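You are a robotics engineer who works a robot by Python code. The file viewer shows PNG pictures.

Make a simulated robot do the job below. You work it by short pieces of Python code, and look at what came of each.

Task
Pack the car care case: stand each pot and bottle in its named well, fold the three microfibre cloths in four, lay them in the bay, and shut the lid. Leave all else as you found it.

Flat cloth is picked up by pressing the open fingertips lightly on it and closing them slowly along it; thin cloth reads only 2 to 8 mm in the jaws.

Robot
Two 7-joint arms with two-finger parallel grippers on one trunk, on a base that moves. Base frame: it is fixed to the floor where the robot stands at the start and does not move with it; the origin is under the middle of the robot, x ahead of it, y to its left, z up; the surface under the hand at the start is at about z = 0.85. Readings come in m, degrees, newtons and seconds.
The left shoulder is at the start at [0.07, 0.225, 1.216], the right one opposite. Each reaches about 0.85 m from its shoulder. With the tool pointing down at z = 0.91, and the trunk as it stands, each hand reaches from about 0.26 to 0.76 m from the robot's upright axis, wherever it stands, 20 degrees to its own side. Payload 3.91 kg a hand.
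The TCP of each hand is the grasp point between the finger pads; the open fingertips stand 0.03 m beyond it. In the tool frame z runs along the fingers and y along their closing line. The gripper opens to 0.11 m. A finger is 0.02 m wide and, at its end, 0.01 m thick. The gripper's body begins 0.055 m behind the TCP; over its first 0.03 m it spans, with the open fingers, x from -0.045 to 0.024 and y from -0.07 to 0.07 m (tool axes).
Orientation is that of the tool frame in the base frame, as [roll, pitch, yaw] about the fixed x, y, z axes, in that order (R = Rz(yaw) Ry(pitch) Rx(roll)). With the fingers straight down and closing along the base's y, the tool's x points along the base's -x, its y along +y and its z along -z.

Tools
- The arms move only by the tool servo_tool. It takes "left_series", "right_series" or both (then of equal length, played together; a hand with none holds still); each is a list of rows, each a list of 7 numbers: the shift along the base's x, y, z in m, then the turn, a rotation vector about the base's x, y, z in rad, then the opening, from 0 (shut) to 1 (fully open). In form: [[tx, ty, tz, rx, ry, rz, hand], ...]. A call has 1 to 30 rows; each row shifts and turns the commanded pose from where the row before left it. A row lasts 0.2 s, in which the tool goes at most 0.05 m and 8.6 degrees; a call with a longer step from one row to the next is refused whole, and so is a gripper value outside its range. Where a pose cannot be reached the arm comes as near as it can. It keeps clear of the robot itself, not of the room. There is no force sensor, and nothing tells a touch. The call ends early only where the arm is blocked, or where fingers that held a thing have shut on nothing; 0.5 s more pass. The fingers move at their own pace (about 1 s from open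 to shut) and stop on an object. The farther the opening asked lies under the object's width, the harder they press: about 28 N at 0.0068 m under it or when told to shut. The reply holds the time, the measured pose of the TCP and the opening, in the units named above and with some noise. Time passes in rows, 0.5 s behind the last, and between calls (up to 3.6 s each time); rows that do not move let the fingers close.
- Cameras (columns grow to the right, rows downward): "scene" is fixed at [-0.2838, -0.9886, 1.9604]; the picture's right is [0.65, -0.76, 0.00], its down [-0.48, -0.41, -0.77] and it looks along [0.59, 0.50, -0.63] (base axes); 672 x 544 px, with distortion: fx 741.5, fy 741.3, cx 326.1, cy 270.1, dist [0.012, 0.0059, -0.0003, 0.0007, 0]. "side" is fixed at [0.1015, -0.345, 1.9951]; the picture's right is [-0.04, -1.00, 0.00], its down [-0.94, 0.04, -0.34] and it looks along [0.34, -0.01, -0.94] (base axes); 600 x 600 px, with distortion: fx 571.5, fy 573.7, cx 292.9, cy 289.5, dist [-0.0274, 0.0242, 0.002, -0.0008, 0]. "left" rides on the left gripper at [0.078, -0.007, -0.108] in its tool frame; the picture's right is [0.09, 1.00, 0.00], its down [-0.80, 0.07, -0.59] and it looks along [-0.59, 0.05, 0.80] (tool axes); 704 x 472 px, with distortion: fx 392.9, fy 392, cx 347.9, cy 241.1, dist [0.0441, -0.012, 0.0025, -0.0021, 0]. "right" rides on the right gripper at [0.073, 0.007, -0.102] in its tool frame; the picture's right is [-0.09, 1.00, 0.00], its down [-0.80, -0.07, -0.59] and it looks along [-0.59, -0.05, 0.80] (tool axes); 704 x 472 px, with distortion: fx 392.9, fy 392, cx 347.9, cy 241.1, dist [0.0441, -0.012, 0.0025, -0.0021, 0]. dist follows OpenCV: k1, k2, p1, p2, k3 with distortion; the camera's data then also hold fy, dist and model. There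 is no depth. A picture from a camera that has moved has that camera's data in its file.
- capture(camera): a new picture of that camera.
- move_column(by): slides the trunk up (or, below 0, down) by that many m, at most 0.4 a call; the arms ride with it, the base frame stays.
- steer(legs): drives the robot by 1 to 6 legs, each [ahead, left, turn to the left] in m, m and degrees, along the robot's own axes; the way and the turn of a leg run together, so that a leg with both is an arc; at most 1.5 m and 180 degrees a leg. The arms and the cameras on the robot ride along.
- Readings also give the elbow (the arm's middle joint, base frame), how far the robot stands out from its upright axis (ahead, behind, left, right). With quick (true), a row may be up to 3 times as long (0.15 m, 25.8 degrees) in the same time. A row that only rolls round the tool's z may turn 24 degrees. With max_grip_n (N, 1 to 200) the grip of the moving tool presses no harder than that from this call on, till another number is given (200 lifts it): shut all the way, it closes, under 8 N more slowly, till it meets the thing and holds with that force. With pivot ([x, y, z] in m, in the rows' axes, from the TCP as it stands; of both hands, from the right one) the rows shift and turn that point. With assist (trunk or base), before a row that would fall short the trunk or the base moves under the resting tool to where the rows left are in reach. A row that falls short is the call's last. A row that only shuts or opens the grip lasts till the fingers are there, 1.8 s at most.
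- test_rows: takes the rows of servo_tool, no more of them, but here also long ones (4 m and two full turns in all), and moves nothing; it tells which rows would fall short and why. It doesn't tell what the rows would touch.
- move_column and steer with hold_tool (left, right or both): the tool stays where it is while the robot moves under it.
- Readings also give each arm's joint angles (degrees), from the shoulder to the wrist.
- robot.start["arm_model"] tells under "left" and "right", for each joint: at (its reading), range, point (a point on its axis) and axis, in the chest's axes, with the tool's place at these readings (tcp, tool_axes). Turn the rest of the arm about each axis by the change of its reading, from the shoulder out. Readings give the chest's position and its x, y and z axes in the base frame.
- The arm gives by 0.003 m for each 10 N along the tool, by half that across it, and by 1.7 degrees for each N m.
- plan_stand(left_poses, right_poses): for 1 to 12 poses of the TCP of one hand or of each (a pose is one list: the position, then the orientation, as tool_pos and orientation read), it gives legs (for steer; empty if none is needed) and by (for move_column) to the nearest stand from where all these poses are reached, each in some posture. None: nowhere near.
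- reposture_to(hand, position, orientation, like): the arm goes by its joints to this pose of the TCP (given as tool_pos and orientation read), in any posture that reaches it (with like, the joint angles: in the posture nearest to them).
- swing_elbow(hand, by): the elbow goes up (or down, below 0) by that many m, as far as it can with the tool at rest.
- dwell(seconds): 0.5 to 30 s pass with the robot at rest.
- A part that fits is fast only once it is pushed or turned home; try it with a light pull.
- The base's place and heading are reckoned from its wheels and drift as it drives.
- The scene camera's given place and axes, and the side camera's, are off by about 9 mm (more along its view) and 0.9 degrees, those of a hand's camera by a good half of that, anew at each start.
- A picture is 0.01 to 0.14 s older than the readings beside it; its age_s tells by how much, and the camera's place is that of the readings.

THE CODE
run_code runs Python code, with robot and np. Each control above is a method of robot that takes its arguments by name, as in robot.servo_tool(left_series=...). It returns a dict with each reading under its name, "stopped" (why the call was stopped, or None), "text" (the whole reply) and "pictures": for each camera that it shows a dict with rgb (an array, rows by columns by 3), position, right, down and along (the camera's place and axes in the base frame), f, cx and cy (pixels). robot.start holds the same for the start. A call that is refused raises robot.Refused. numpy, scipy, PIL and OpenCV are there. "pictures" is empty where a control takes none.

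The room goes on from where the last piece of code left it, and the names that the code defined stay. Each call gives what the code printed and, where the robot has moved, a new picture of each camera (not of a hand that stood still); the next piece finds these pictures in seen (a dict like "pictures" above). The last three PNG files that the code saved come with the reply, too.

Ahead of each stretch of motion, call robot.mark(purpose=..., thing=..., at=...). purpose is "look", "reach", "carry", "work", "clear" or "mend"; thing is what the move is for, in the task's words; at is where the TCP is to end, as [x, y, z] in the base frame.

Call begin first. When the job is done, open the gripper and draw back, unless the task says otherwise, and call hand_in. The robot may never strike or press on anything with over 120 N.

Request:
begin()

```text
The code runs in /workdir/runs/start0.
time: 0.0
left_tool_pos: [0.4432, -0.0242, 1.252]
left_orientation: [179.9, -0.1, 180.0]
left_finger_gap: 0.11
left_joint angles: [164.1, -4.4, -136.2, 87.0, -34.8, 76.0, -170.5]
left_elbow: [0.166, 0.188, 1.498]
right_tool_pos: [0.3287, -0.348, 1.1765]
right_orientation: [179.9, -0.2, 179.9]
right_finger_gap: 0.11
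right_joint angles: [14.4, 138.2, 7.9, 125.1, -77.1, 51.6, 128.4]
right_elbow: [0.033, -0.423, 1.439]
trunk travel left (down, up): [-0.711, 0.229]
robot x, y, heading: [0.0004, 0.0034, 0.3]
stands out: [0.49, 0.26, 0.28, 0.5]
chest position: [0.0032, -0.002, 1.2157]
chest axes: [[1.0, 0.0, -0.0027], [0.0, 1.0, 0.0017], [0.0027, -0.0017, 1.0]]
at 0 s; pictures: scene, right, left, side
```

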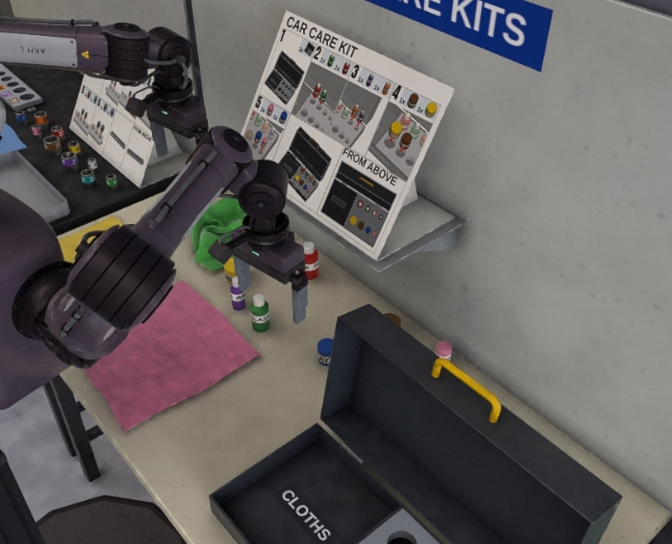

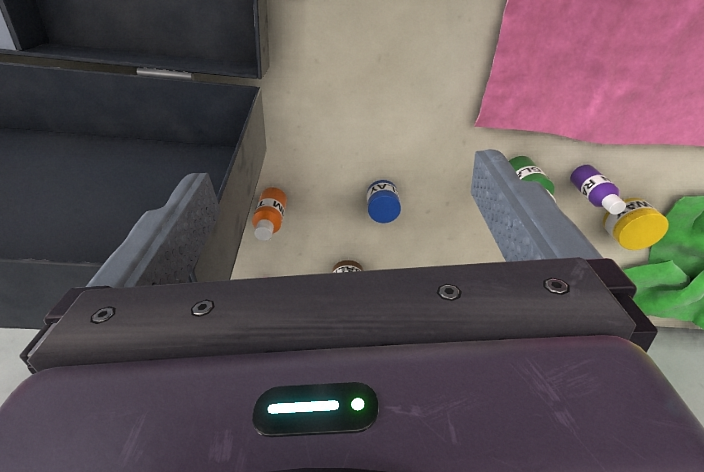

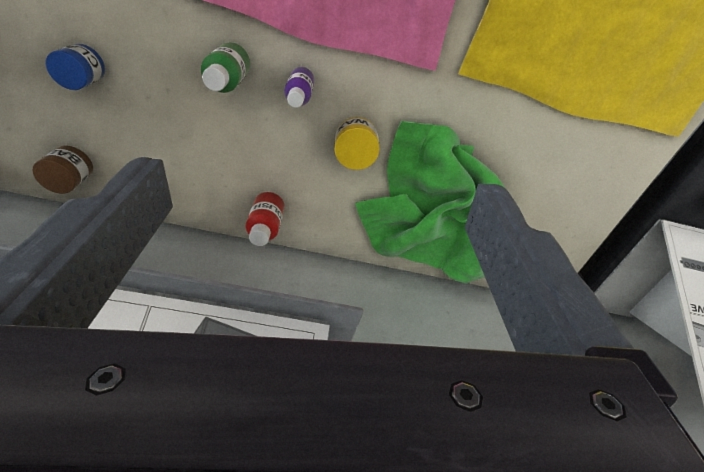

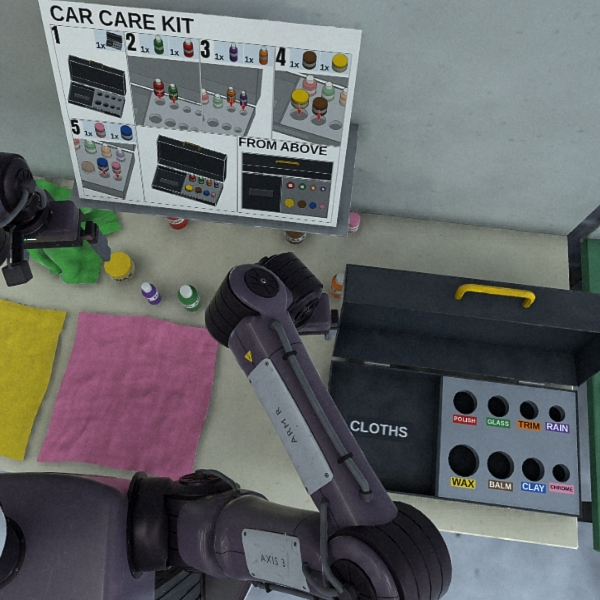

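```python
import numpy as np, cv2, json
from PIL import Image
S=robot.start
print(S.keys())
for k,v in S['pictures'].items():
    print(k,{a:(b if a!='rgb' else b.shape) for a,b in v.items()})
print(json.dumps(S['arm_model'],default=str))
def save(img,name,box=None,z=2):
    im=Image.fromarray(img)
    if box: im=im.crop(box)
    im=im.resize((int(im.width*z),int(im.height*z)),Image.LANCZOS)
    im.save(name)
P=S['pictures']
save(P['side']['rgb'],'a.png',(20,0,380,240),4)
save(P['side']['rgb'],'b.png',(300,240,600,540),4)
save(P['scene']['rgb'],'c.png',(220,0,480,280),4)
```

```text
dict_keys(['stopped', 'text', 'time', 'left_tool_pos', 'left_orientation', 'left_finger_gap', 'left_joint angles', 'left_elbow', 'right_tool_pos', 'right_orientation', 'right_finger_gap', 'right_joint angles', 'right_elbow', 'trunk travel left (down, up)', 'robot x, y, heading', 'stands out', 'chest position', 'chest axes', 'pictures', 'arm_model'])
scene {'position': array([-0.2838, -0.9886,  1.9604]), 'right': array([ 0.6471, -0.7624,  0.    ]), 'down': array([-0.483 , -0.41  , -0.7737]), 'along': array([ 0.5899,  0.5007, -0.6335]), 'f': 741.5, 'cx': 326.1, 'cy': 270.1, 'fy': 741.3, 'dist': array([ 0.012 ,  0.0059, -0.0003,  0.0007,  0.    ]), 'model': 'radial', 'age_s': 0.024, 'rgb': (544, 672, 3)}
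right {'position': array([ 0.2555, -0.342 ,  1.2798]), 'right': array([0.0886, 0.9961, 0.001 ]), 'down': array([ 0.8029, -0.072 ,  0.5918]), 'along': array([ 0.5895, -0.0515, -0.806 ]), 'f': 392.9, 'cx': 347.9, 'cy': 241.1, 'fy': 392.0, 'dist': array([ 0.0441, -0.012 ,  0.0025, -0.0021,  0.    ]), 'model': 'radial', 'age_s': 0.054, 'rgb': (472, 704, 3)}
left {'position': array([ 0.3656, -0.0322,  1.3607]), 'right': array([-0.0887,  0.9961,  0.0017]), 'down': array([0.8013, 0.0703, 0.5941]), 'along': array([ 0.5916,  0.054 , -0.8044]), 'f': 392.9, 'cx': 347.9, 'cy': 241.1, 'fy': 392.0, 'dist': array([ 0.0441, -0.012 ,  0.0025, -0.0021,  0.    ]), 'model': 'radial', 'age_s': 0.045, 'rgb': (472, 704, 3)}
side {'position': array([ 0.1015, -0.345 ,  1.9951]), 'right': array([-0.0401, -0.9992,  0.    ]), 'down': array([-0.9411,  0.0377, -0.3359]), 'along': array([ 0.3357, -0.0135, -0.9419]), 'f': 571.5, 'cx': 292.9, 'cy': 289.5, 'fy': 573.7, 'dist': array([-0.0274,  0.0242,  0.002 , -0.0008,  0.    ]), 'model': 'radial', 'age_s': 0.042, 'rgb': (600, 600, 3)}
{"left": {"at": [164.05, -4.36, -136.17, 86.98, -34.76, 75.98, -170.52], "range": [[-66.0, 170.0], [-23.0, 147.0], [-147.0, 147.0], [2.0, 144.0], [-84.0, 84.0], [-115.0, 115.0], [-172.0, 172.0]], "point": [[0.0668, 0.1571, 0.0001], [0.0668, 0.2271, 0.0], [0.0912, 0.2204, 0.0863], [0.1618, 0.1909, 0.2829], [0.364, -0.0076, 0.2468], [0.4359, -0.0196, 0.2289], [0.4361, -0.0197, 0.1739]], "axis": [[0.0, -1.0, 0.0017], [-0.9622, 0.0005, 0.2722], [-0.2714, 0.0743, -0.9596], [0.6813, 0.719, -0.137], [-0.2353, 0.0379, -0.9712], [0.1646, 0.9864, -0.0014], [-0.0037, 0.002, 1.0]], "slides": [false, false, false, false, false, false, false], "tcp": [0.4366, -0.02, 0.0389], "tool_axes": [[-1.0, -0.0001, -0.0037], [-0.0001, 1.0, -0.002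], [0.0037, -0.002, -1.0]]}, "right": {"at": [14.45, 138.18, 7.87, 125.08, -77.11, 51.6, 128.37], "range": [[-66.0, 170.0], [-23.0, 147.0], [-147.0, 147.0], [2.0, 144.0], [-84.0, 84.0], [-115.0, 115.0], [-172.0, 172.0]], "point": [[0.0668, -0.1529, 0.0006], [0.0668, -0.2229, 0.0007], [0.0499, -0.2828, 0.0658], [0.0291, -0.4206, 0.2242], [0.2858, -0.2973, 0.2004], [0.3223, -0.3435, 0.1539], [0.3223, -0.3437, 0.0989]], "axis": [[0.0, -1.0, 0.0017], [-0.9677, -0.0004, -0.252], [-0.1878, -0.6656, 0.7223], [-0.299, 0.7392, 0.6034], [0.384, -0.4857, 0.7853], [0.7848, 0.6197, -0.0005], [0.0011, -0.0023, -1.0]], "slides": [false, false, false, false, false, false, false], "tcp": [0.3225, -0.344, -0.0361], "tool_axes": [[-1.0, 0.0012, -0.0011], [0.0012, 1.0, -0.0023], [0.0011, -0.0023, -1.0]]}}
at 0 s; pictures: a.png, b.png, c.png
```

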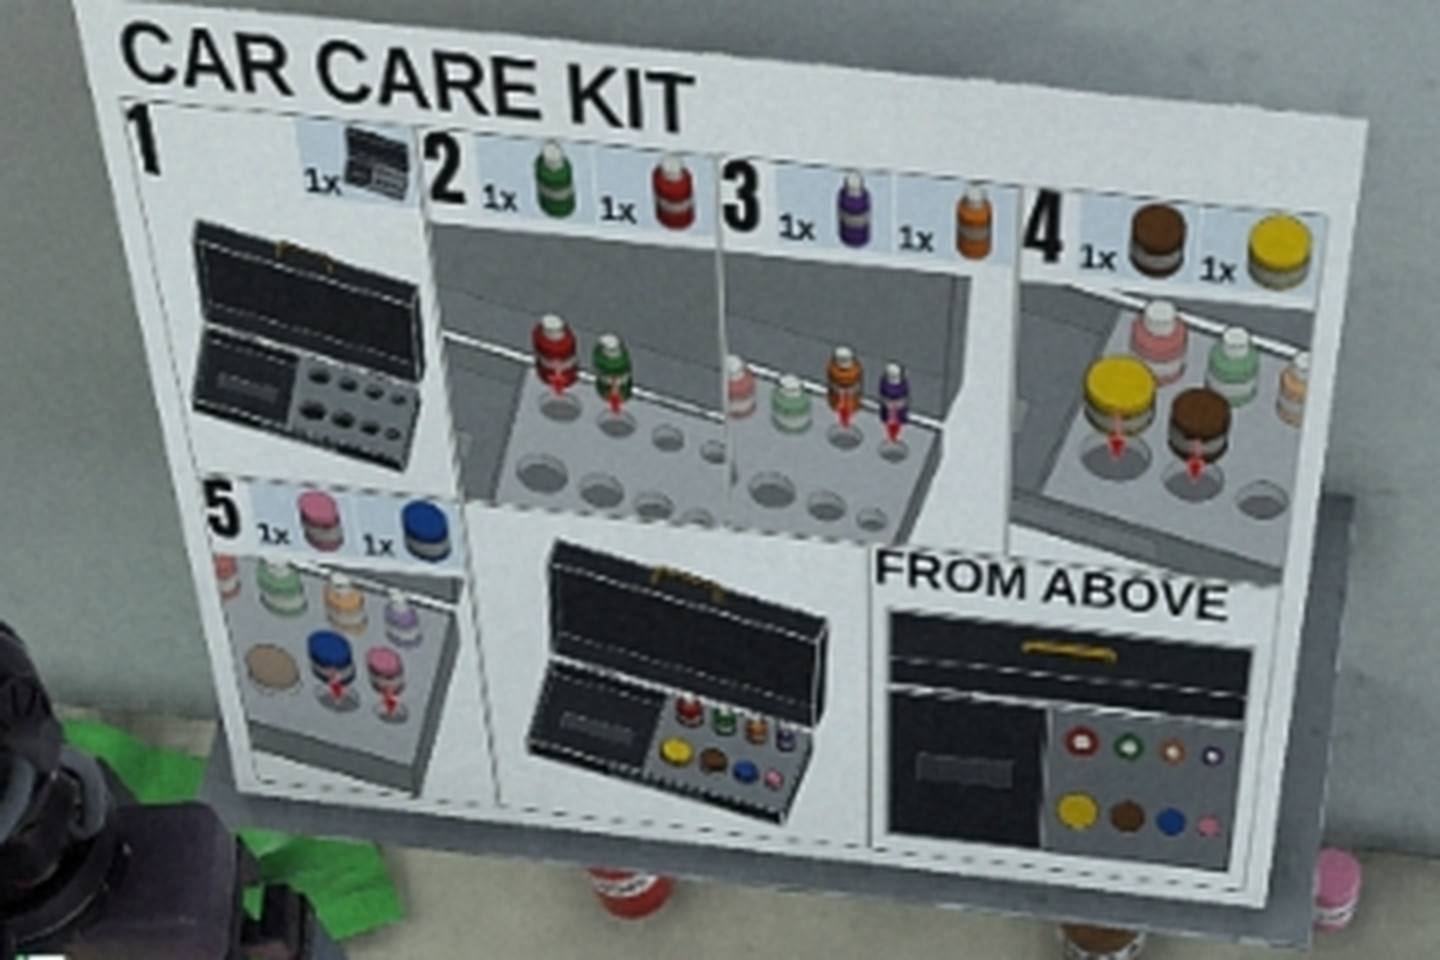

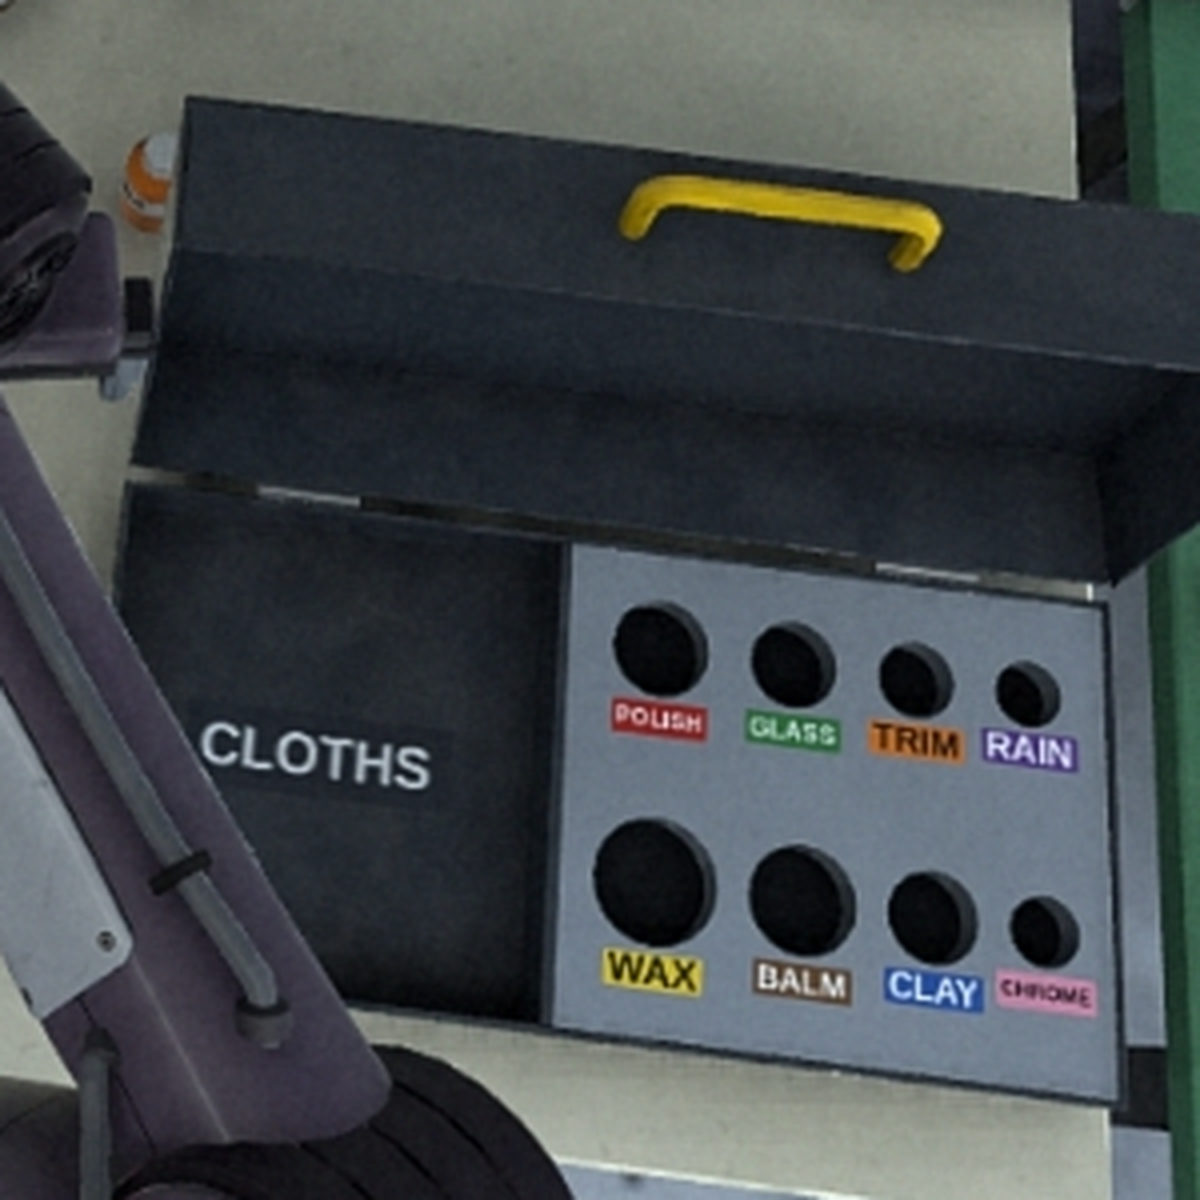

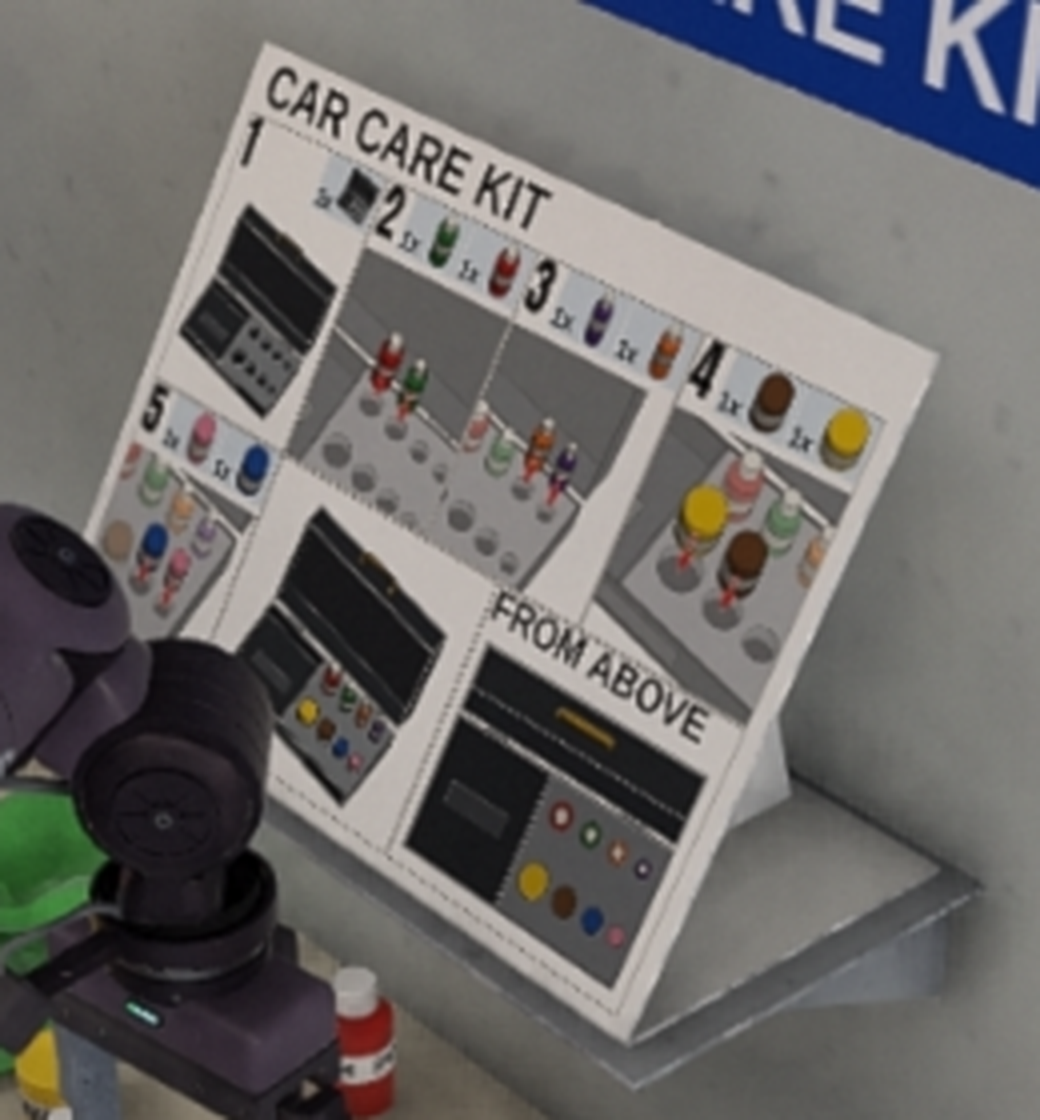

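```python
from PIL import ImageDraw
def grid(img,name,box=None,z=3,step=20,pts=None):
    im=Image.fromarray(img)
    if box is None: box=(0,0,im.width,im.height)
    im=im.crop(box); im=im.resize((int(im.width*z),int(im.height*z)),Image.BICUBIC)
    d=ImageDraw.Draw(im)
    if step:
        for x in range((box[0]//step+1)*step,box[2],step):
            X=(x+0.5-box[0])*z
            d.line([(X,0),(X,8)],fill=(255,255,0)); d.text((X+2,8),str(x),fill=(255,255,0))
            for y in range((box[1]//step+1)*step,box[3],step):
                Y=(y+0.5-box[1])*z
                d.ellipse([X-1,Y-1,X+1,Y+1],fill=(0,255,255))
        for y in range((box[1]//step+1)*step,box[3],step):
            Y=(y+0.5-box[1])*z
            d.line([(0,Y),(8,Y)],fill=(255,255,0)); d.text((10,Y-5),str(y),fill=(255,255,0))
    if pts is not None:
        for p in pts:
            X=(p[0]+0.5-box[0])*z;Y=(p[1]+0.5-box[1])*z
            d.ellipse([X-1.5,Y-1.5,X+1.5,Y+1.5],fill=(255,0,0))
    im.save(name)
grid(P['side']['rgb'],'a.png',(0,160,380,500),4)
grid(P['scene']['rgb'],'b.png',(40,180,480,544),3.3)
grid(P['right']['rgb'],'c.png',(0,0,704,340),2.4)
```

```text
at 0 s; pictures: a.png, b.png, c.png
```

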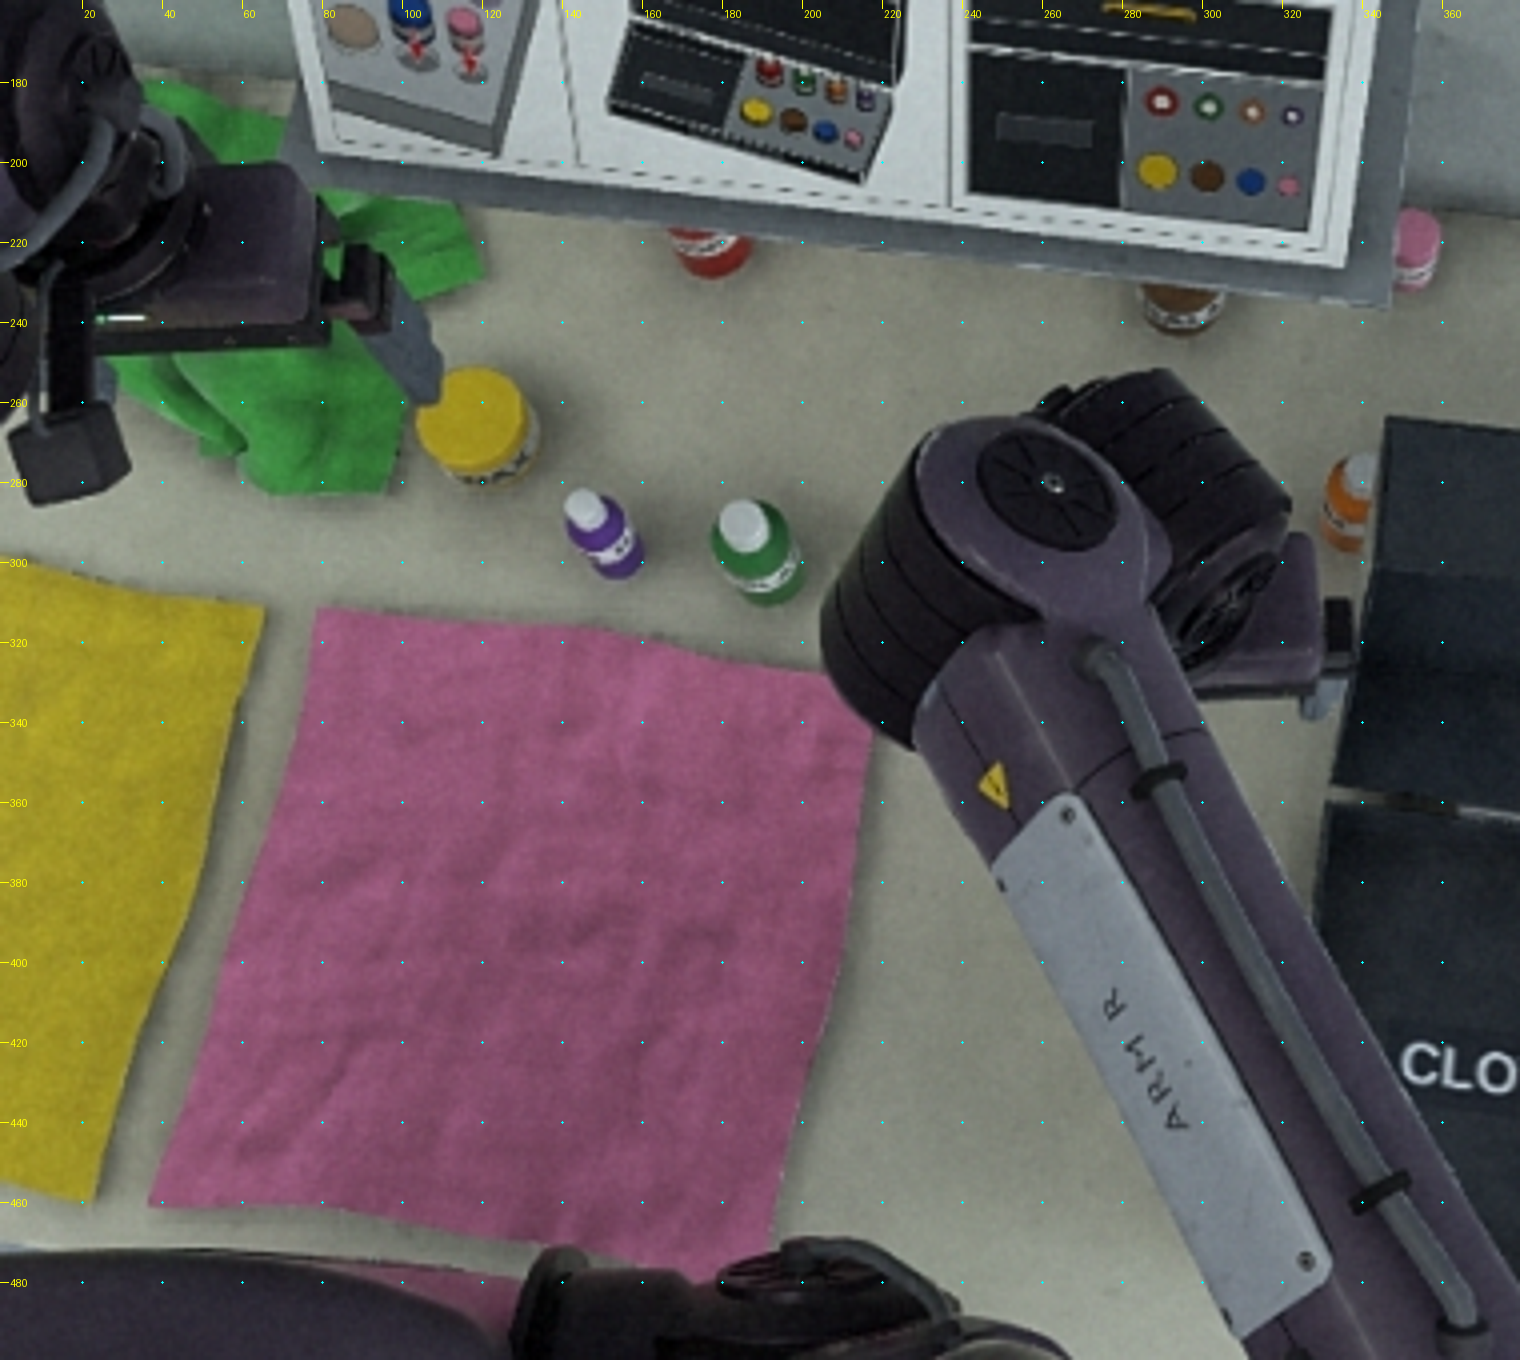

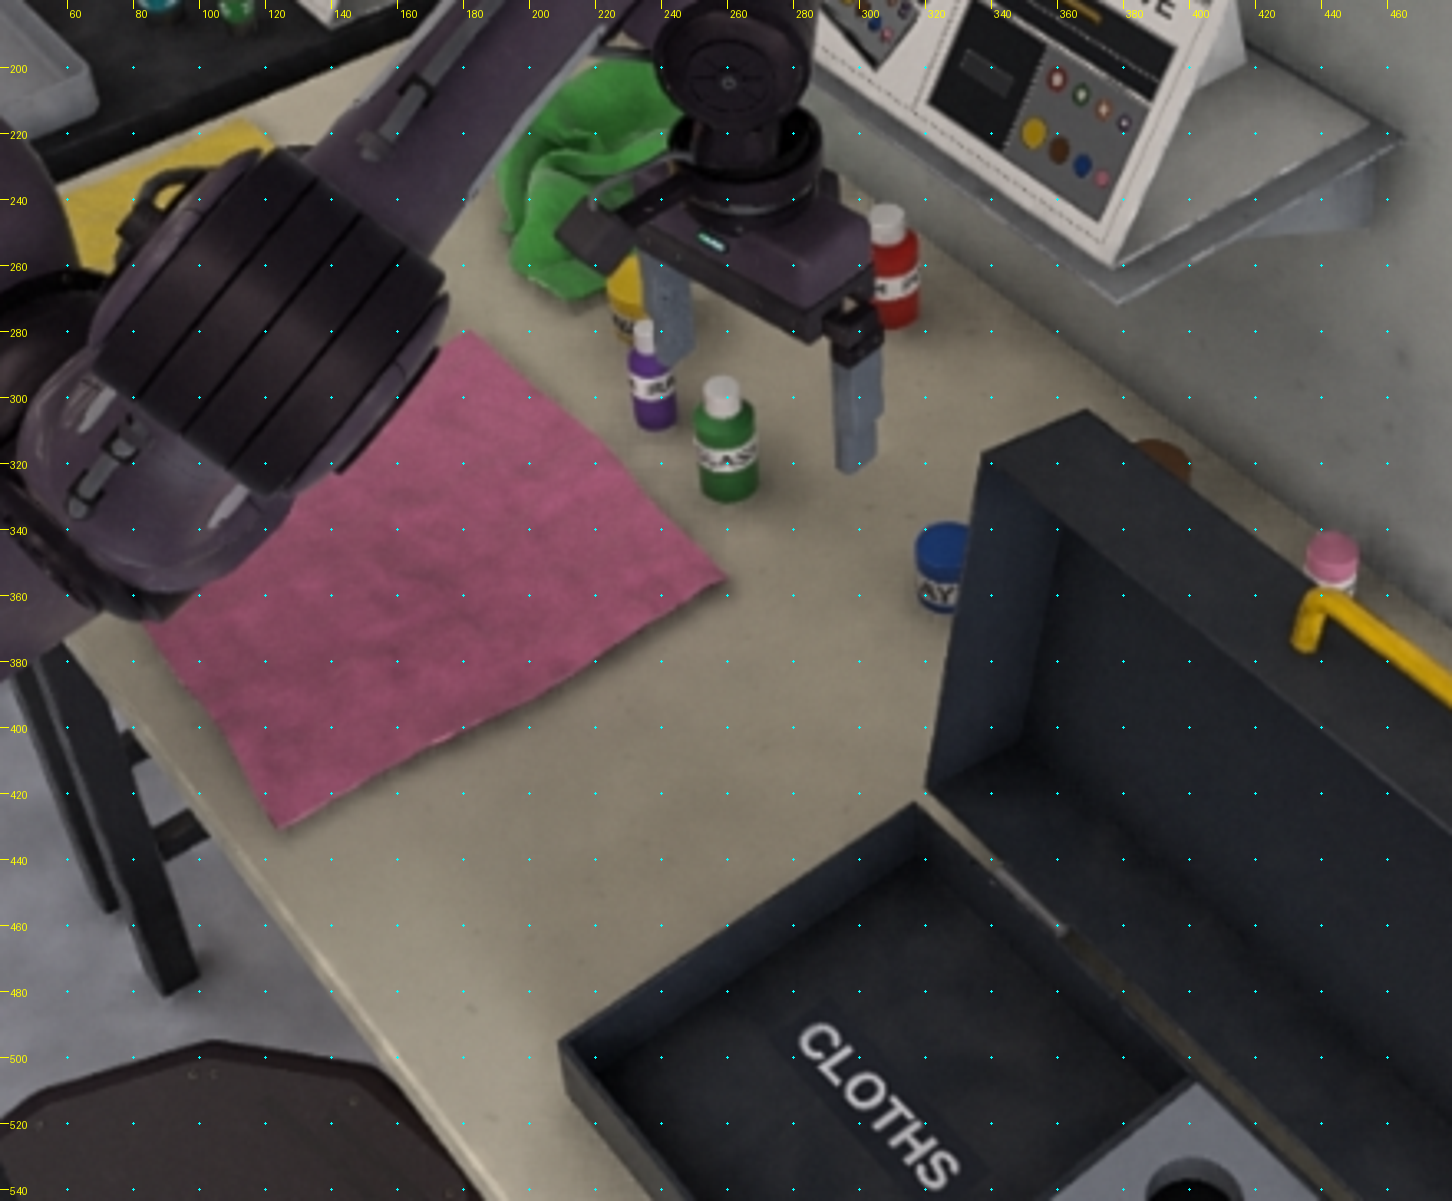

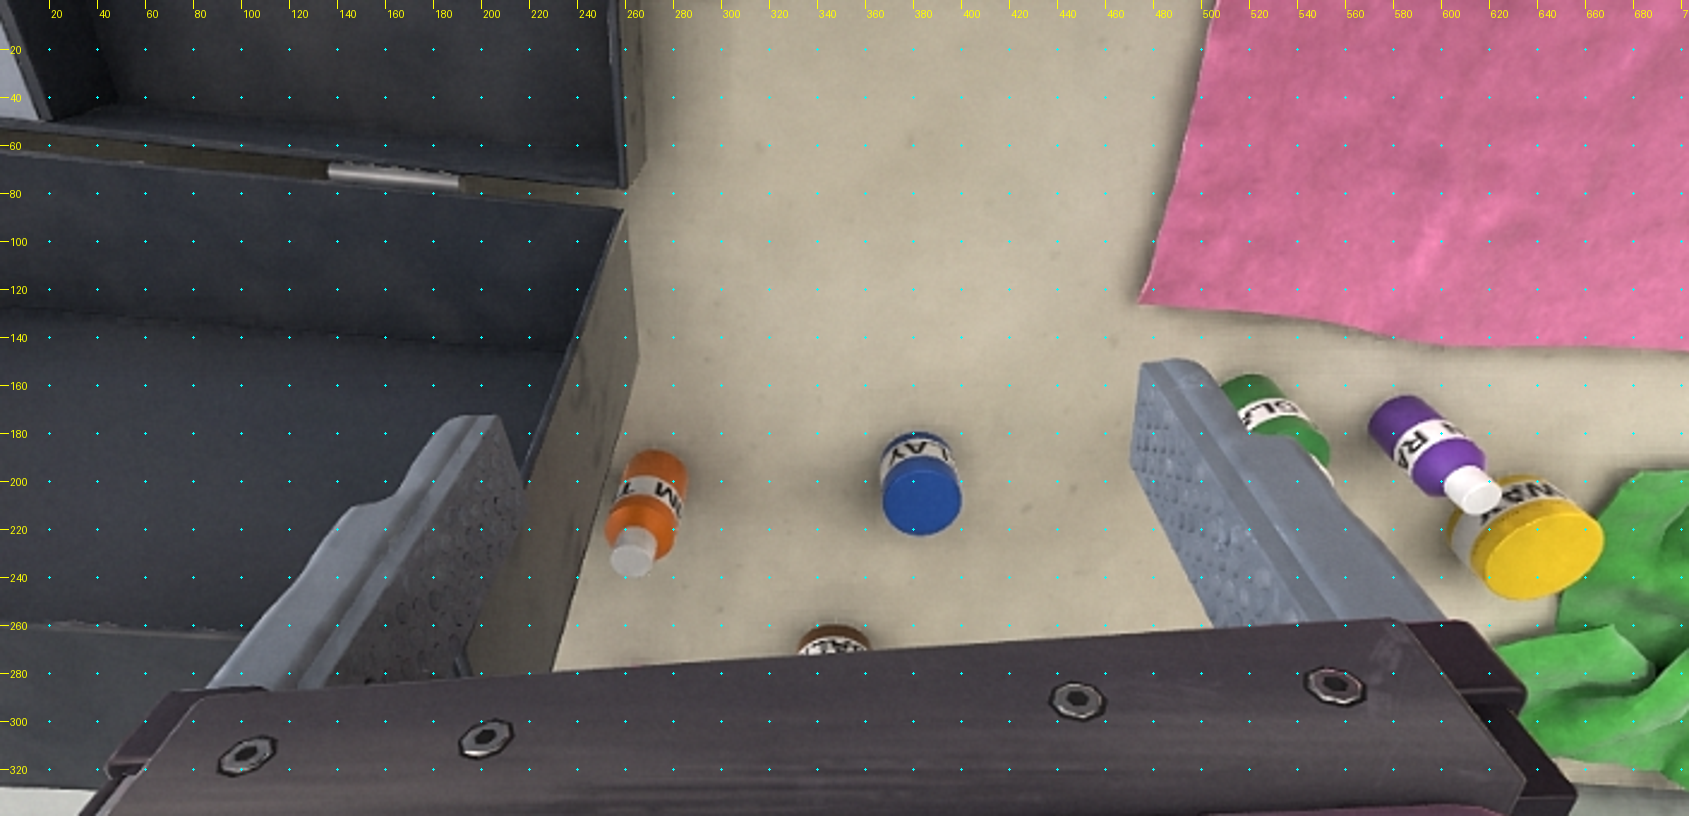

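```python
grid(P['left']['rgb'],'a.png',(0,0,704,350),2.4)
grid(P['side']['rgb'],'b.png',(300,200,600,600),4)
grid(P['scene']['rgb'],'c.png',(300,280,672,544),4)
```

```text
at 0 s; pictures: a.png, b.png, c.png
```

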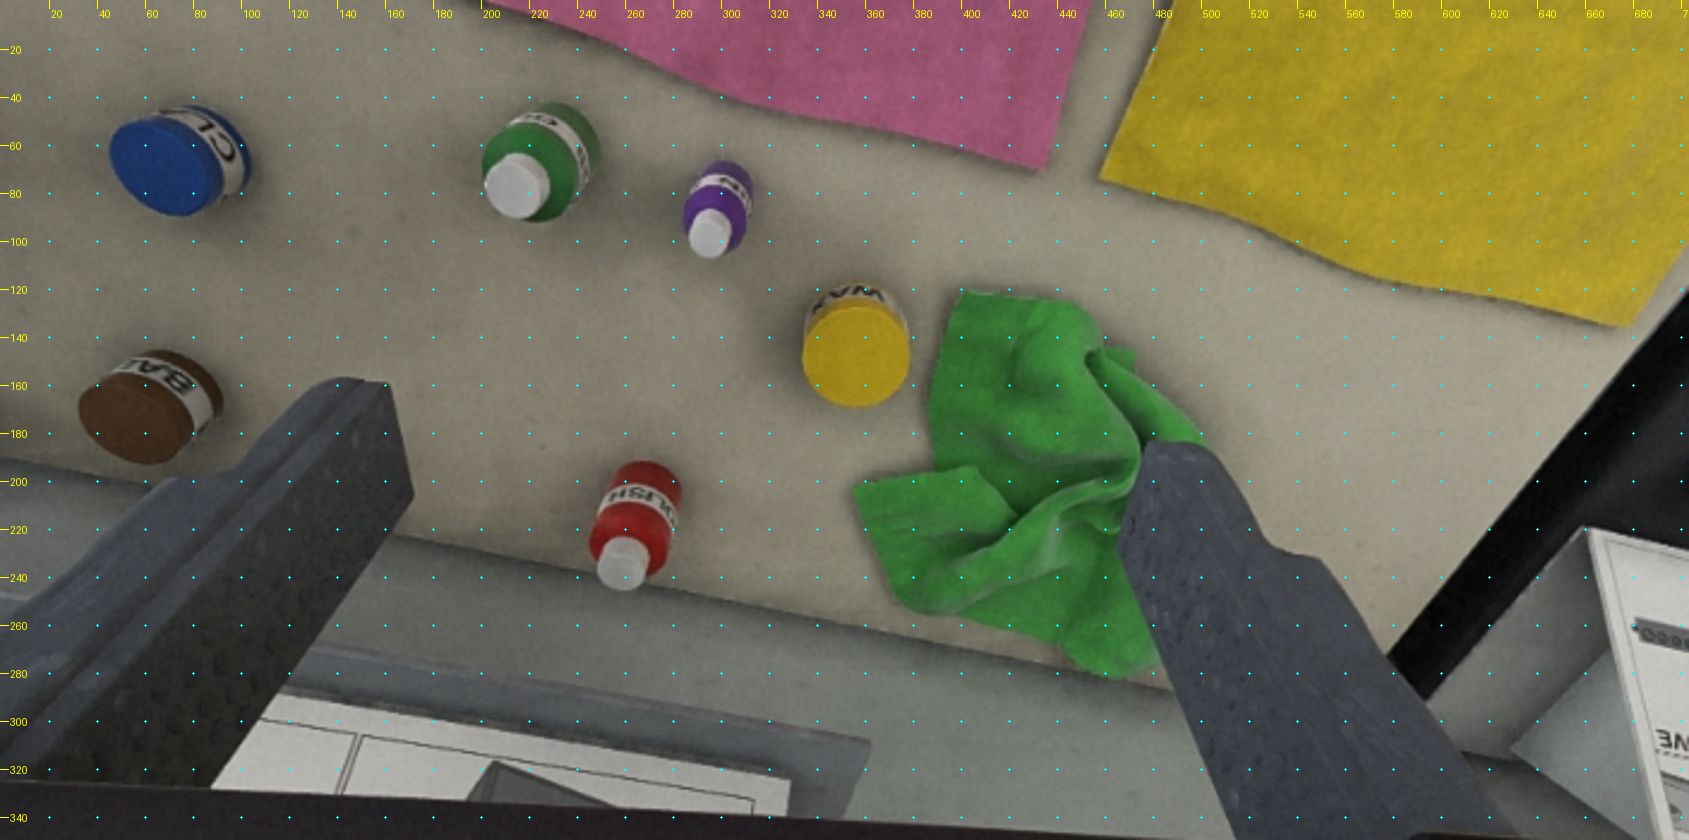

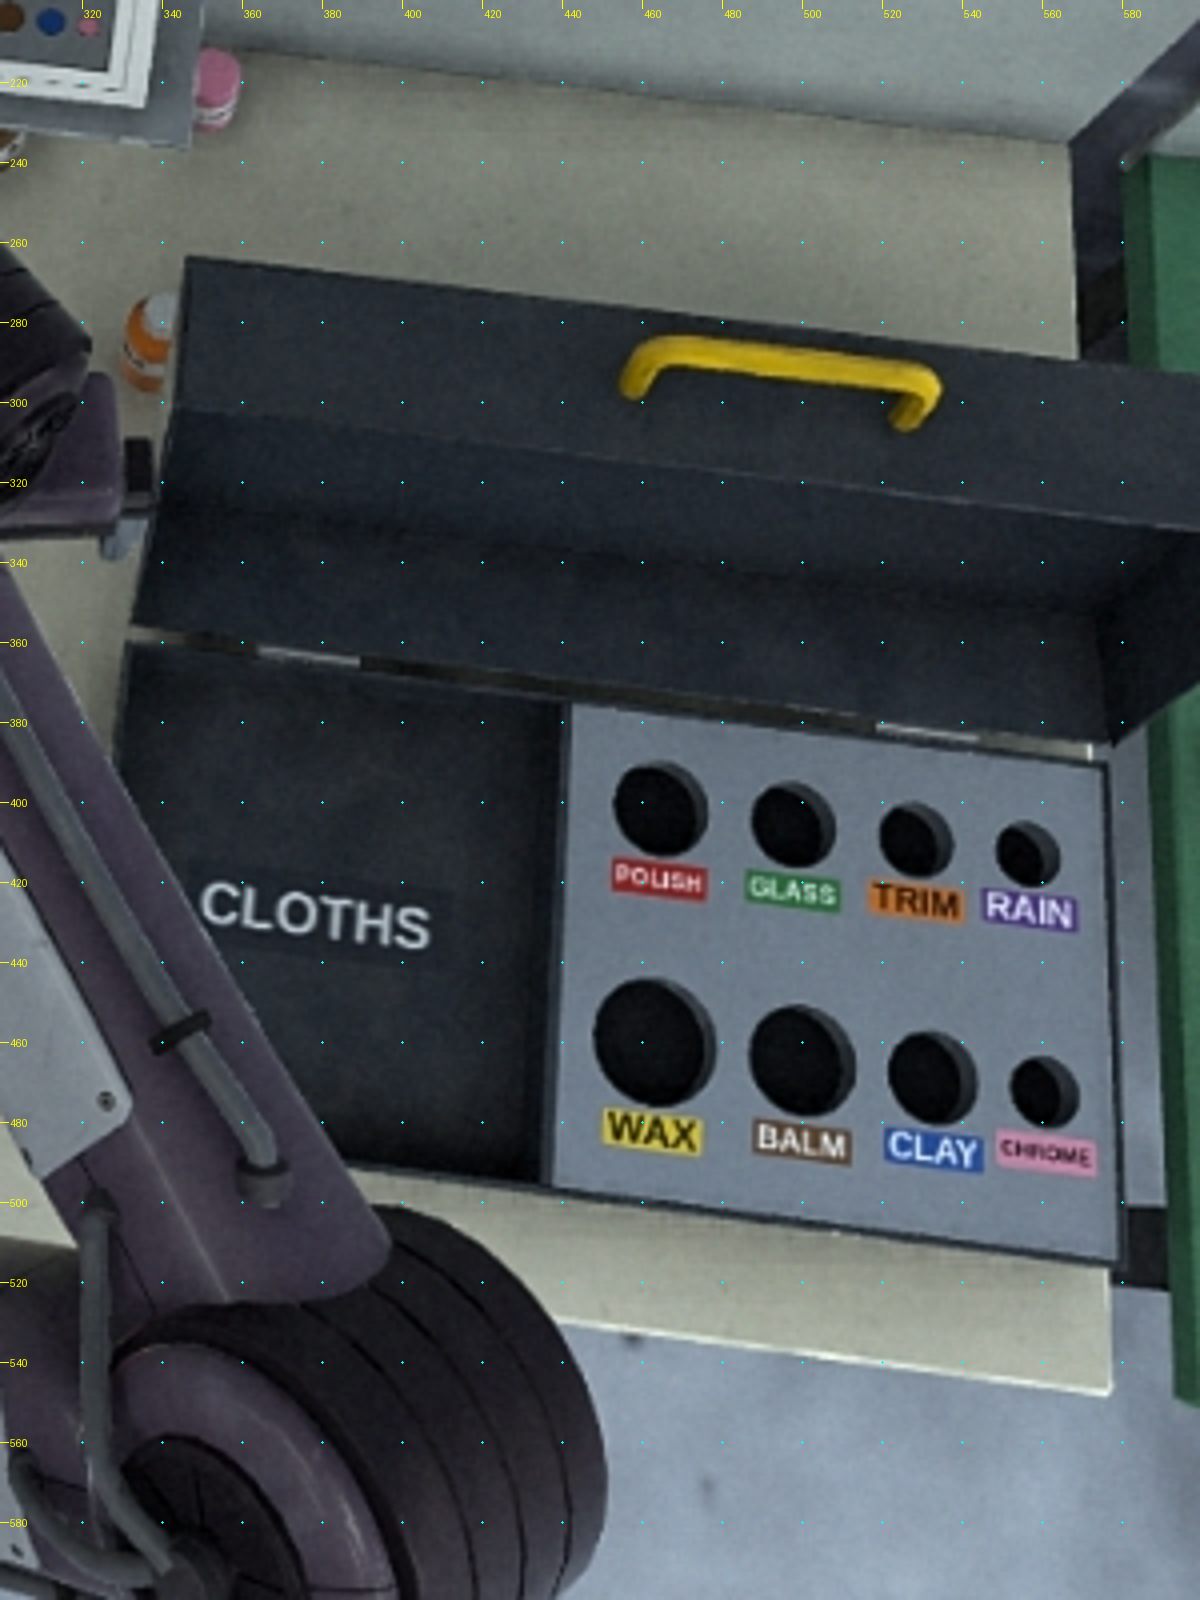

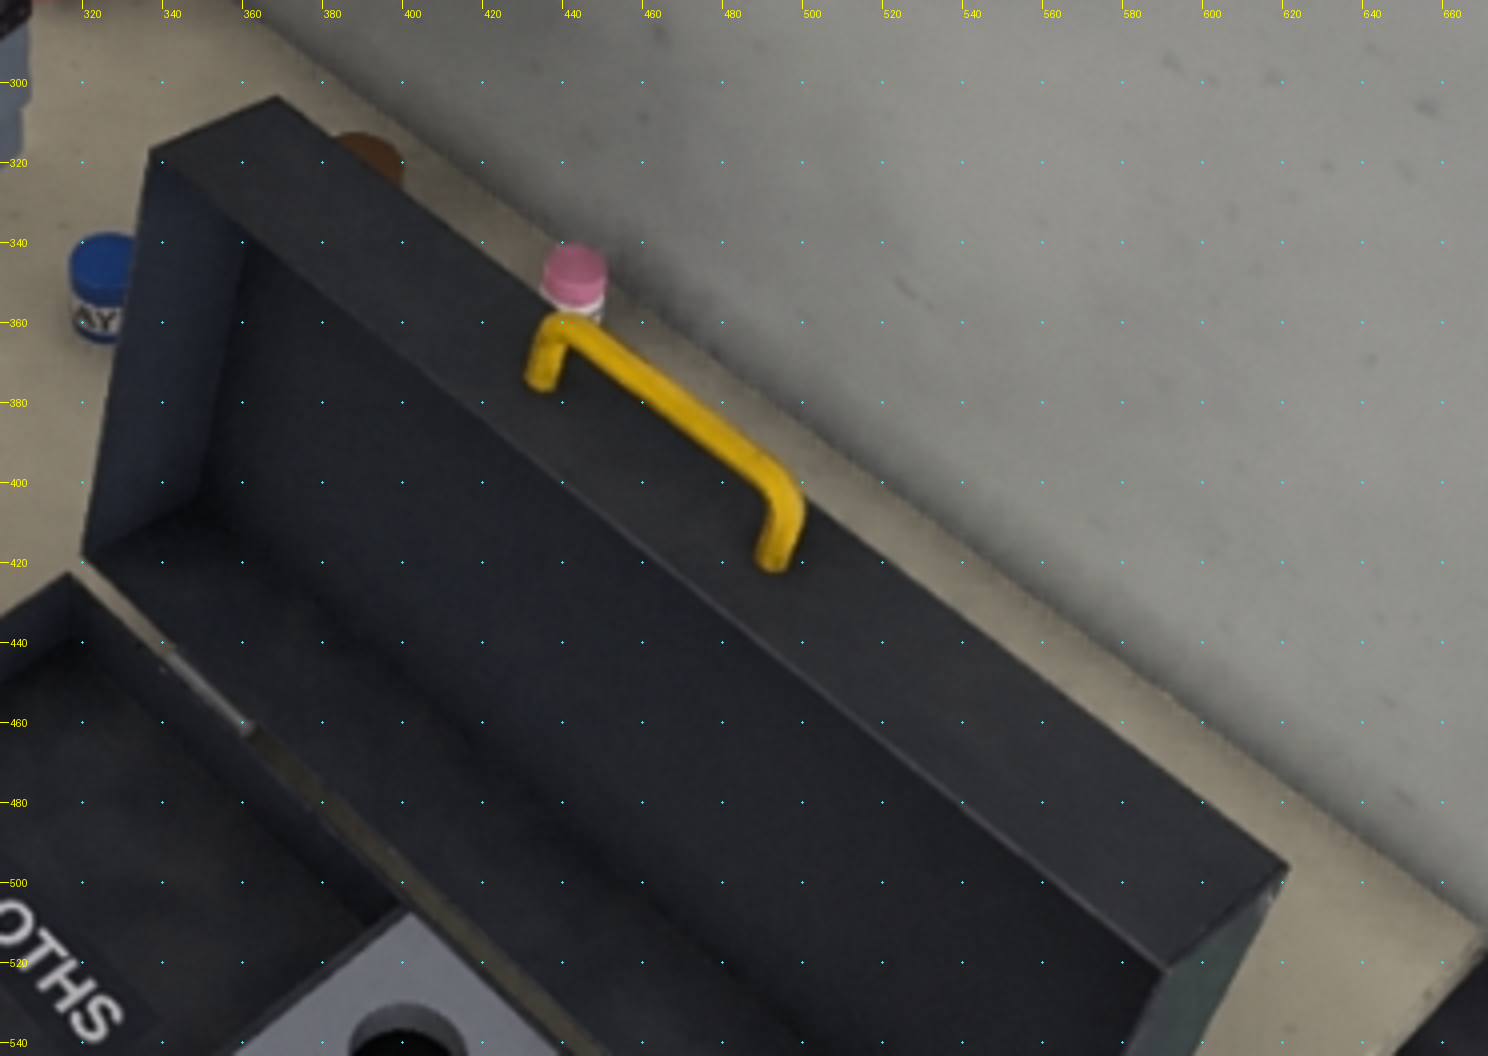

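```python
from scipy.optimize import least_squares
from scipy.spatial.transform import Rotation as Rot
np.set_printoptions(precision=4,suppress=True,linewidth=160)
CORR={k:np.zeros(6) for k in ['scene','side','left','right']}
def camRT(c,name,corr=None):
    R=np.stack([c['right'],c['down'],c['along']],1).astype(float)
    u,s,vt=np.linalg.svd(R);R=u@vt
    d=CORR[name] if corr is None else corr
    return R@Rot.from_rotvec(d[3:]).as_matrix(), np.array(c['position'])+R@d[:3]
def Kof(c): return np.array([[c['f'],0,c['cx']],[0,c['fy'],c['cy']],[0,0,1.]])
def proj(c,name,X,corr=None):
    R,t=camRT(c,name,corr); X=np.atleast_2d(np.array(X,float)); Y=(X-t)@R
    x=Y[:,0]/Y[:,2];y=Y[:,1]/Y[:,2];k1,k2,p1,p2,k3=c['dist'];r2=x*x+y*y
    f=1+k1*r2+k2*r2*r2
    xd=x*f+2*p1*x*y+p2*(r2+2*x*x);yd=y*f+p1*(r2+2*y*y)+2*p2*x*y
    return np.stack([c['f']*xd+c['cx'],c['fy']*yd+c['cy']],1)
def ray(c,name,uv,corr=None):
    R,t=camRT(c,name,corr)
    n=cv2.undistortPoints(np.array(uv,float).reshape(-1,1,2),Kof(c),np.array(c['dist'],float)).reshape(-1,2)
    d=np.c_[n,np.ones(len(n))]@R.T
    return t,d/np.linalg.norm(d,axis=1,keepdims=True)
def onz(c,name,uv,z):
    t,d=ray(c,name,uv); r=t+d*((z-t[2])/d[:,2])[:,None]
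    return r[0] if np.ndim(uv)==1 else r
def tri(obs):
    A=np.zeros((3,3));b=np.zeros(3)
    for c,name,uv in obs:
        t,d=ray(c,name,uv);d=d[0];M=np.eye(3)-np.outer(d,d);A+=M;b+=M@t
    return np.linalg.solve(A,b)
PIC={'s0':(P['side'],'side'),'c0':(P['scene'],'scene'),'r0':(P['right'],'right'),'l0':(P['left'],'left')}
OBS={
'pinkFL':{'s0':(78.75,311.25),'c0':(181.3,279.8),'l0':(434.5,70.3)},
'pinkFR':{'c0':(259.8,354.3),'r0':(474.1,125.75)},
'yelFR':{'s0':(65.5,311),'l0':(457.4,73.7)},
'yelFL':{'c0':(113.1,215.6),'l0':(677.8,136.6)},
'purple':{'s0':(145.25,285.75),'c0':(234.6,278.6),'r0':(614.5,205.3),'l0':(294.5,99.1)},
'green':{'s0':(185,290),'c0':(258,296.8),'l0':(213.7,78.25)},
'yellow':{'s0':(117.25,263.25),'r0':(642.4,231.2),'l0':(356.2,148.25)},
'red':{'c0':(308.3,244.3),'l0':(258.25,237)},
'blue':{'c0':(326.2,344.3),'r0':(383.7,208.25),'l0':(65.75,69.9)},
'pink':{'s0':(352.75,218.25),'c0':(443.25,345.5)},
'gc1':{'s0':(120.75,228.75),'l0':(354.5,202.4)},
'gc2':{'s0':(96.25,282.5),'l0':(399.9,120.75)},
'lidTBL':{'s0':(346.25,263.5),'c0':(368.75,303.5)},
'lidTFL':{'s0':(342.5,301.75),'c0':(336.75,317)},
'lidBFL':{'s0':(332.5,355.25),'c0':(320,418.25),'r0':(259.5,86.6)},
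'baseBL':{'s0':(331.5,360),'c0':(316.8,422.5),'r0':(260.75,78.25)},
'trayBL':{'s0':(442.5,375.5),'c0':(401.9,508),'r0':(15.3,49)},
'h1':{'s0':(364.25,362.25),'c0':(342,443.25),'r0':(190.75,75.75)},
'h2':{'s0':(389.5,364.75),'c0':(362.5,462.25),'r0':(136.6,70.75)},
'hfL':{'s0':(457.75,296),'c0':(434.75,374.75)},
'hfR':{'s0':(526,303.75),'c0':(492.5,419.75)},
'shelfFR':{'s0':(346.8,236),'c0':(378,271)},
'sheetBR':{'s0':(335.5,226),'c0':(377,260.4)},
'sheetTR':{'s0':(361.3,29.7),'c0':(454.3,88.3)},
}
def bundle(OBS,extra=None,verbose=True):
    names=list(OBS);cams=['scene','side','left','right']
    X0=np.array([tri([(PIC[p][0],PIC[p][1],uv) for p,uv in OBS[n].items()]) for n in names])
    def res(v):
        cr={c:v[6*i:6*i+6] for i,c in enumerate(cams)};X=v[24:].reshape(-1,3);r=[]
        for i,n in enumerate(names):
            for p,uv in OBS[n].items():
                c,nm=PIC[p];r+=list((proj(c,nm,X[i],cr[nm])[0]-uv)/0.6)
        for c in cams:
            s=1 if c in('scene','side') else .55
            r+=list(cr[c][:3]/(np.array([.005,.005,.008])*s))+list(cr[c][3:]/(np.radians(.55)*s))
        if extra: r+=list(extra(dict(zip(names,X)),cr))
        return np.array(r)
    s=least_squares(res,np.r_[np.concatenate([CORR[c] for c in cams]),X0.ravel()],loss='soft_l1',x_scale=0.01)
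    for i,c in enumerate(cams): CORR[c]=s.x[6*i:6*i+6];print(c,CORR[c][:3]*1000,np.degrees(CORR[c][3:]))
    X=dict(zip(names,s.x[24:].reshape(-1,3)))
    if verbose:
      for n in names: print(n,X[n],[ (p,np.round(proj(*PIC[p],X[n])[0]-uv,1).tolist()) for p,uv in OBS[n].items()])
    return X
X=bundle(OBS)
```

```text
scene [-0.6917  4.1637  8.803 ] [-0.7489 -0.0988  0.0622]
side [ 2.3878 -0.8936 -3.8601] [-0.2328  0.1209  0.0356]
left [ 3.203  -2.3933  5.6042] [ 0.0356 -0.2617  0.2138]
right [ -1.6086   6.9374 -22.9708] [-0.1401  0.211  -0.1029]
pinkFL [0.4717 0.0827 0.8602] [('s0', [0.0, 0.2]), ('c0', [0.9, -0.2]), ('l0', [0.2, -0.1])]
pinkFR [ 0.4221 -0.2102  0.8571] [('c0', [0.4, -0.1]), ('r0', [0.1, -0.2])]
yelFR [0.4727 0.1094 0.8634] [('s0', [-0.0, 0.0]), ('l0', [-0.0, 0.0])]
yelFL [0.5322 0.4221 0.8464] [('c0', [-1.1, -0.2]), ('l0', [-0.2, 0.1])]
purple [ 0.4954 -0.0736  0.9341] [('s0', [0.4, -0.0]), ('c0', [1.2, 0.2]), ('r0', [0.2, 0.5]), ('l0', [0.3, -0.6])]
green [ 0.4812 -0.1531  0.9396] [('s0', [0.2, 0.0]), ('c0', [-0.0, -0.1]), ('l0', [0.1, -0.0])]
yellow [ 0.5602 -0.0026  0.8983] [('s0', [-0.2, 0.3]), ('r0', [-0.0, -0.1]), ('l0', [-0.2, 0.3])]
red [ 0.6734 -0.1194  0.942 ] [('c0', [-0.2, 0.3]), ('l0', [-0.0, 0.2])]
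blue [ 0.4988 -0.32    0.8987] [('c0', [-0.1, -0.1]), ('r0', [-0.1, -0.1]), ('l0', [0.0, 0.1])]
pink [ 0.642  -0.4995  0.9019] [('s0', [0.0, -0.0]), ('c0', [-0.0, 0.0])]
gc1 [0.656  0.0048 0.8655] [('s0', [-0.1, -0.2]), ('l0', [-0.0, -0.1])]
gc2 [0.536  0.0524 0.8558] [('s0', [-0.0, 0.1]), ('l0', [-0.0, 0.0])]
lidTBL [ 0.4527 -0.4523  1.1187] [('s0', [0.0, -0.1]), ('c0', [-0.1, 0.0])]
lidTFL [ 0.3831 -0.4403  1.1309] [('s0', [0.2, -0.4]), ('c0', [-0.4, 0.2])]
lidBFL [ 0.346  -0.4354  0.908 ] [('s0', [-0.6, 0.3]), ('c0', [-0.1, 0.2]), ('r0', [-0.2, 0.3])]
baseBL [ 0.3397 -0.4338  0.9015] [('s0', [-0.4, -0.5]), ('c0', [0.1, -0.0]), ('r0', [-0.1, -0.2])]
trayBL [ 0.2987 -0.6481  0.9019] [('s0', [0.2, 0.3]), ('c0', [-0.0, -0.1]), ('r0', [0.0, 0.1])]
h1 [ 0.3315 -0.4979  0.9057] [('s0', [0.1, -0.4]), ('c0', [0.0, -0.0]), ('r0', [0.0, -0.2])]
h2 [ 0.3242 -0.5473  0.9037] [('s0', [0.4, 0.0]), ('c0', [-0.5, 0.1]), ('r0', [0.0, 0.2])]
hfL [ 0.3858 -0.6274  1.127 ] [('s0', [-0.0, 0.1]), ('c0', [0.1, -0.0])]
hfR [ 0.3678 -0.7357  1.1277] [('s0', [-0.1, 0.2]), ('c0', [0.2, -0.1])]
shelfFR [ 0.4777 -0.45    1.172 ] [('s0', [-0.1, 0.2]), ('c0', [0.2, -0.1])]
sheetBR [ 0.4956 -0.4334  1.1739] [('s0', [0.1, -0.2]), ('c0', [-0.2, 0.1])]
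sheetTR [ 0.6407 -0.4569  1.4348] [('s0', [0.0, -0.1]), ('c0', [-0.1, 0.1])]
at 0 s; pictures: none, as the robot has not moved
```

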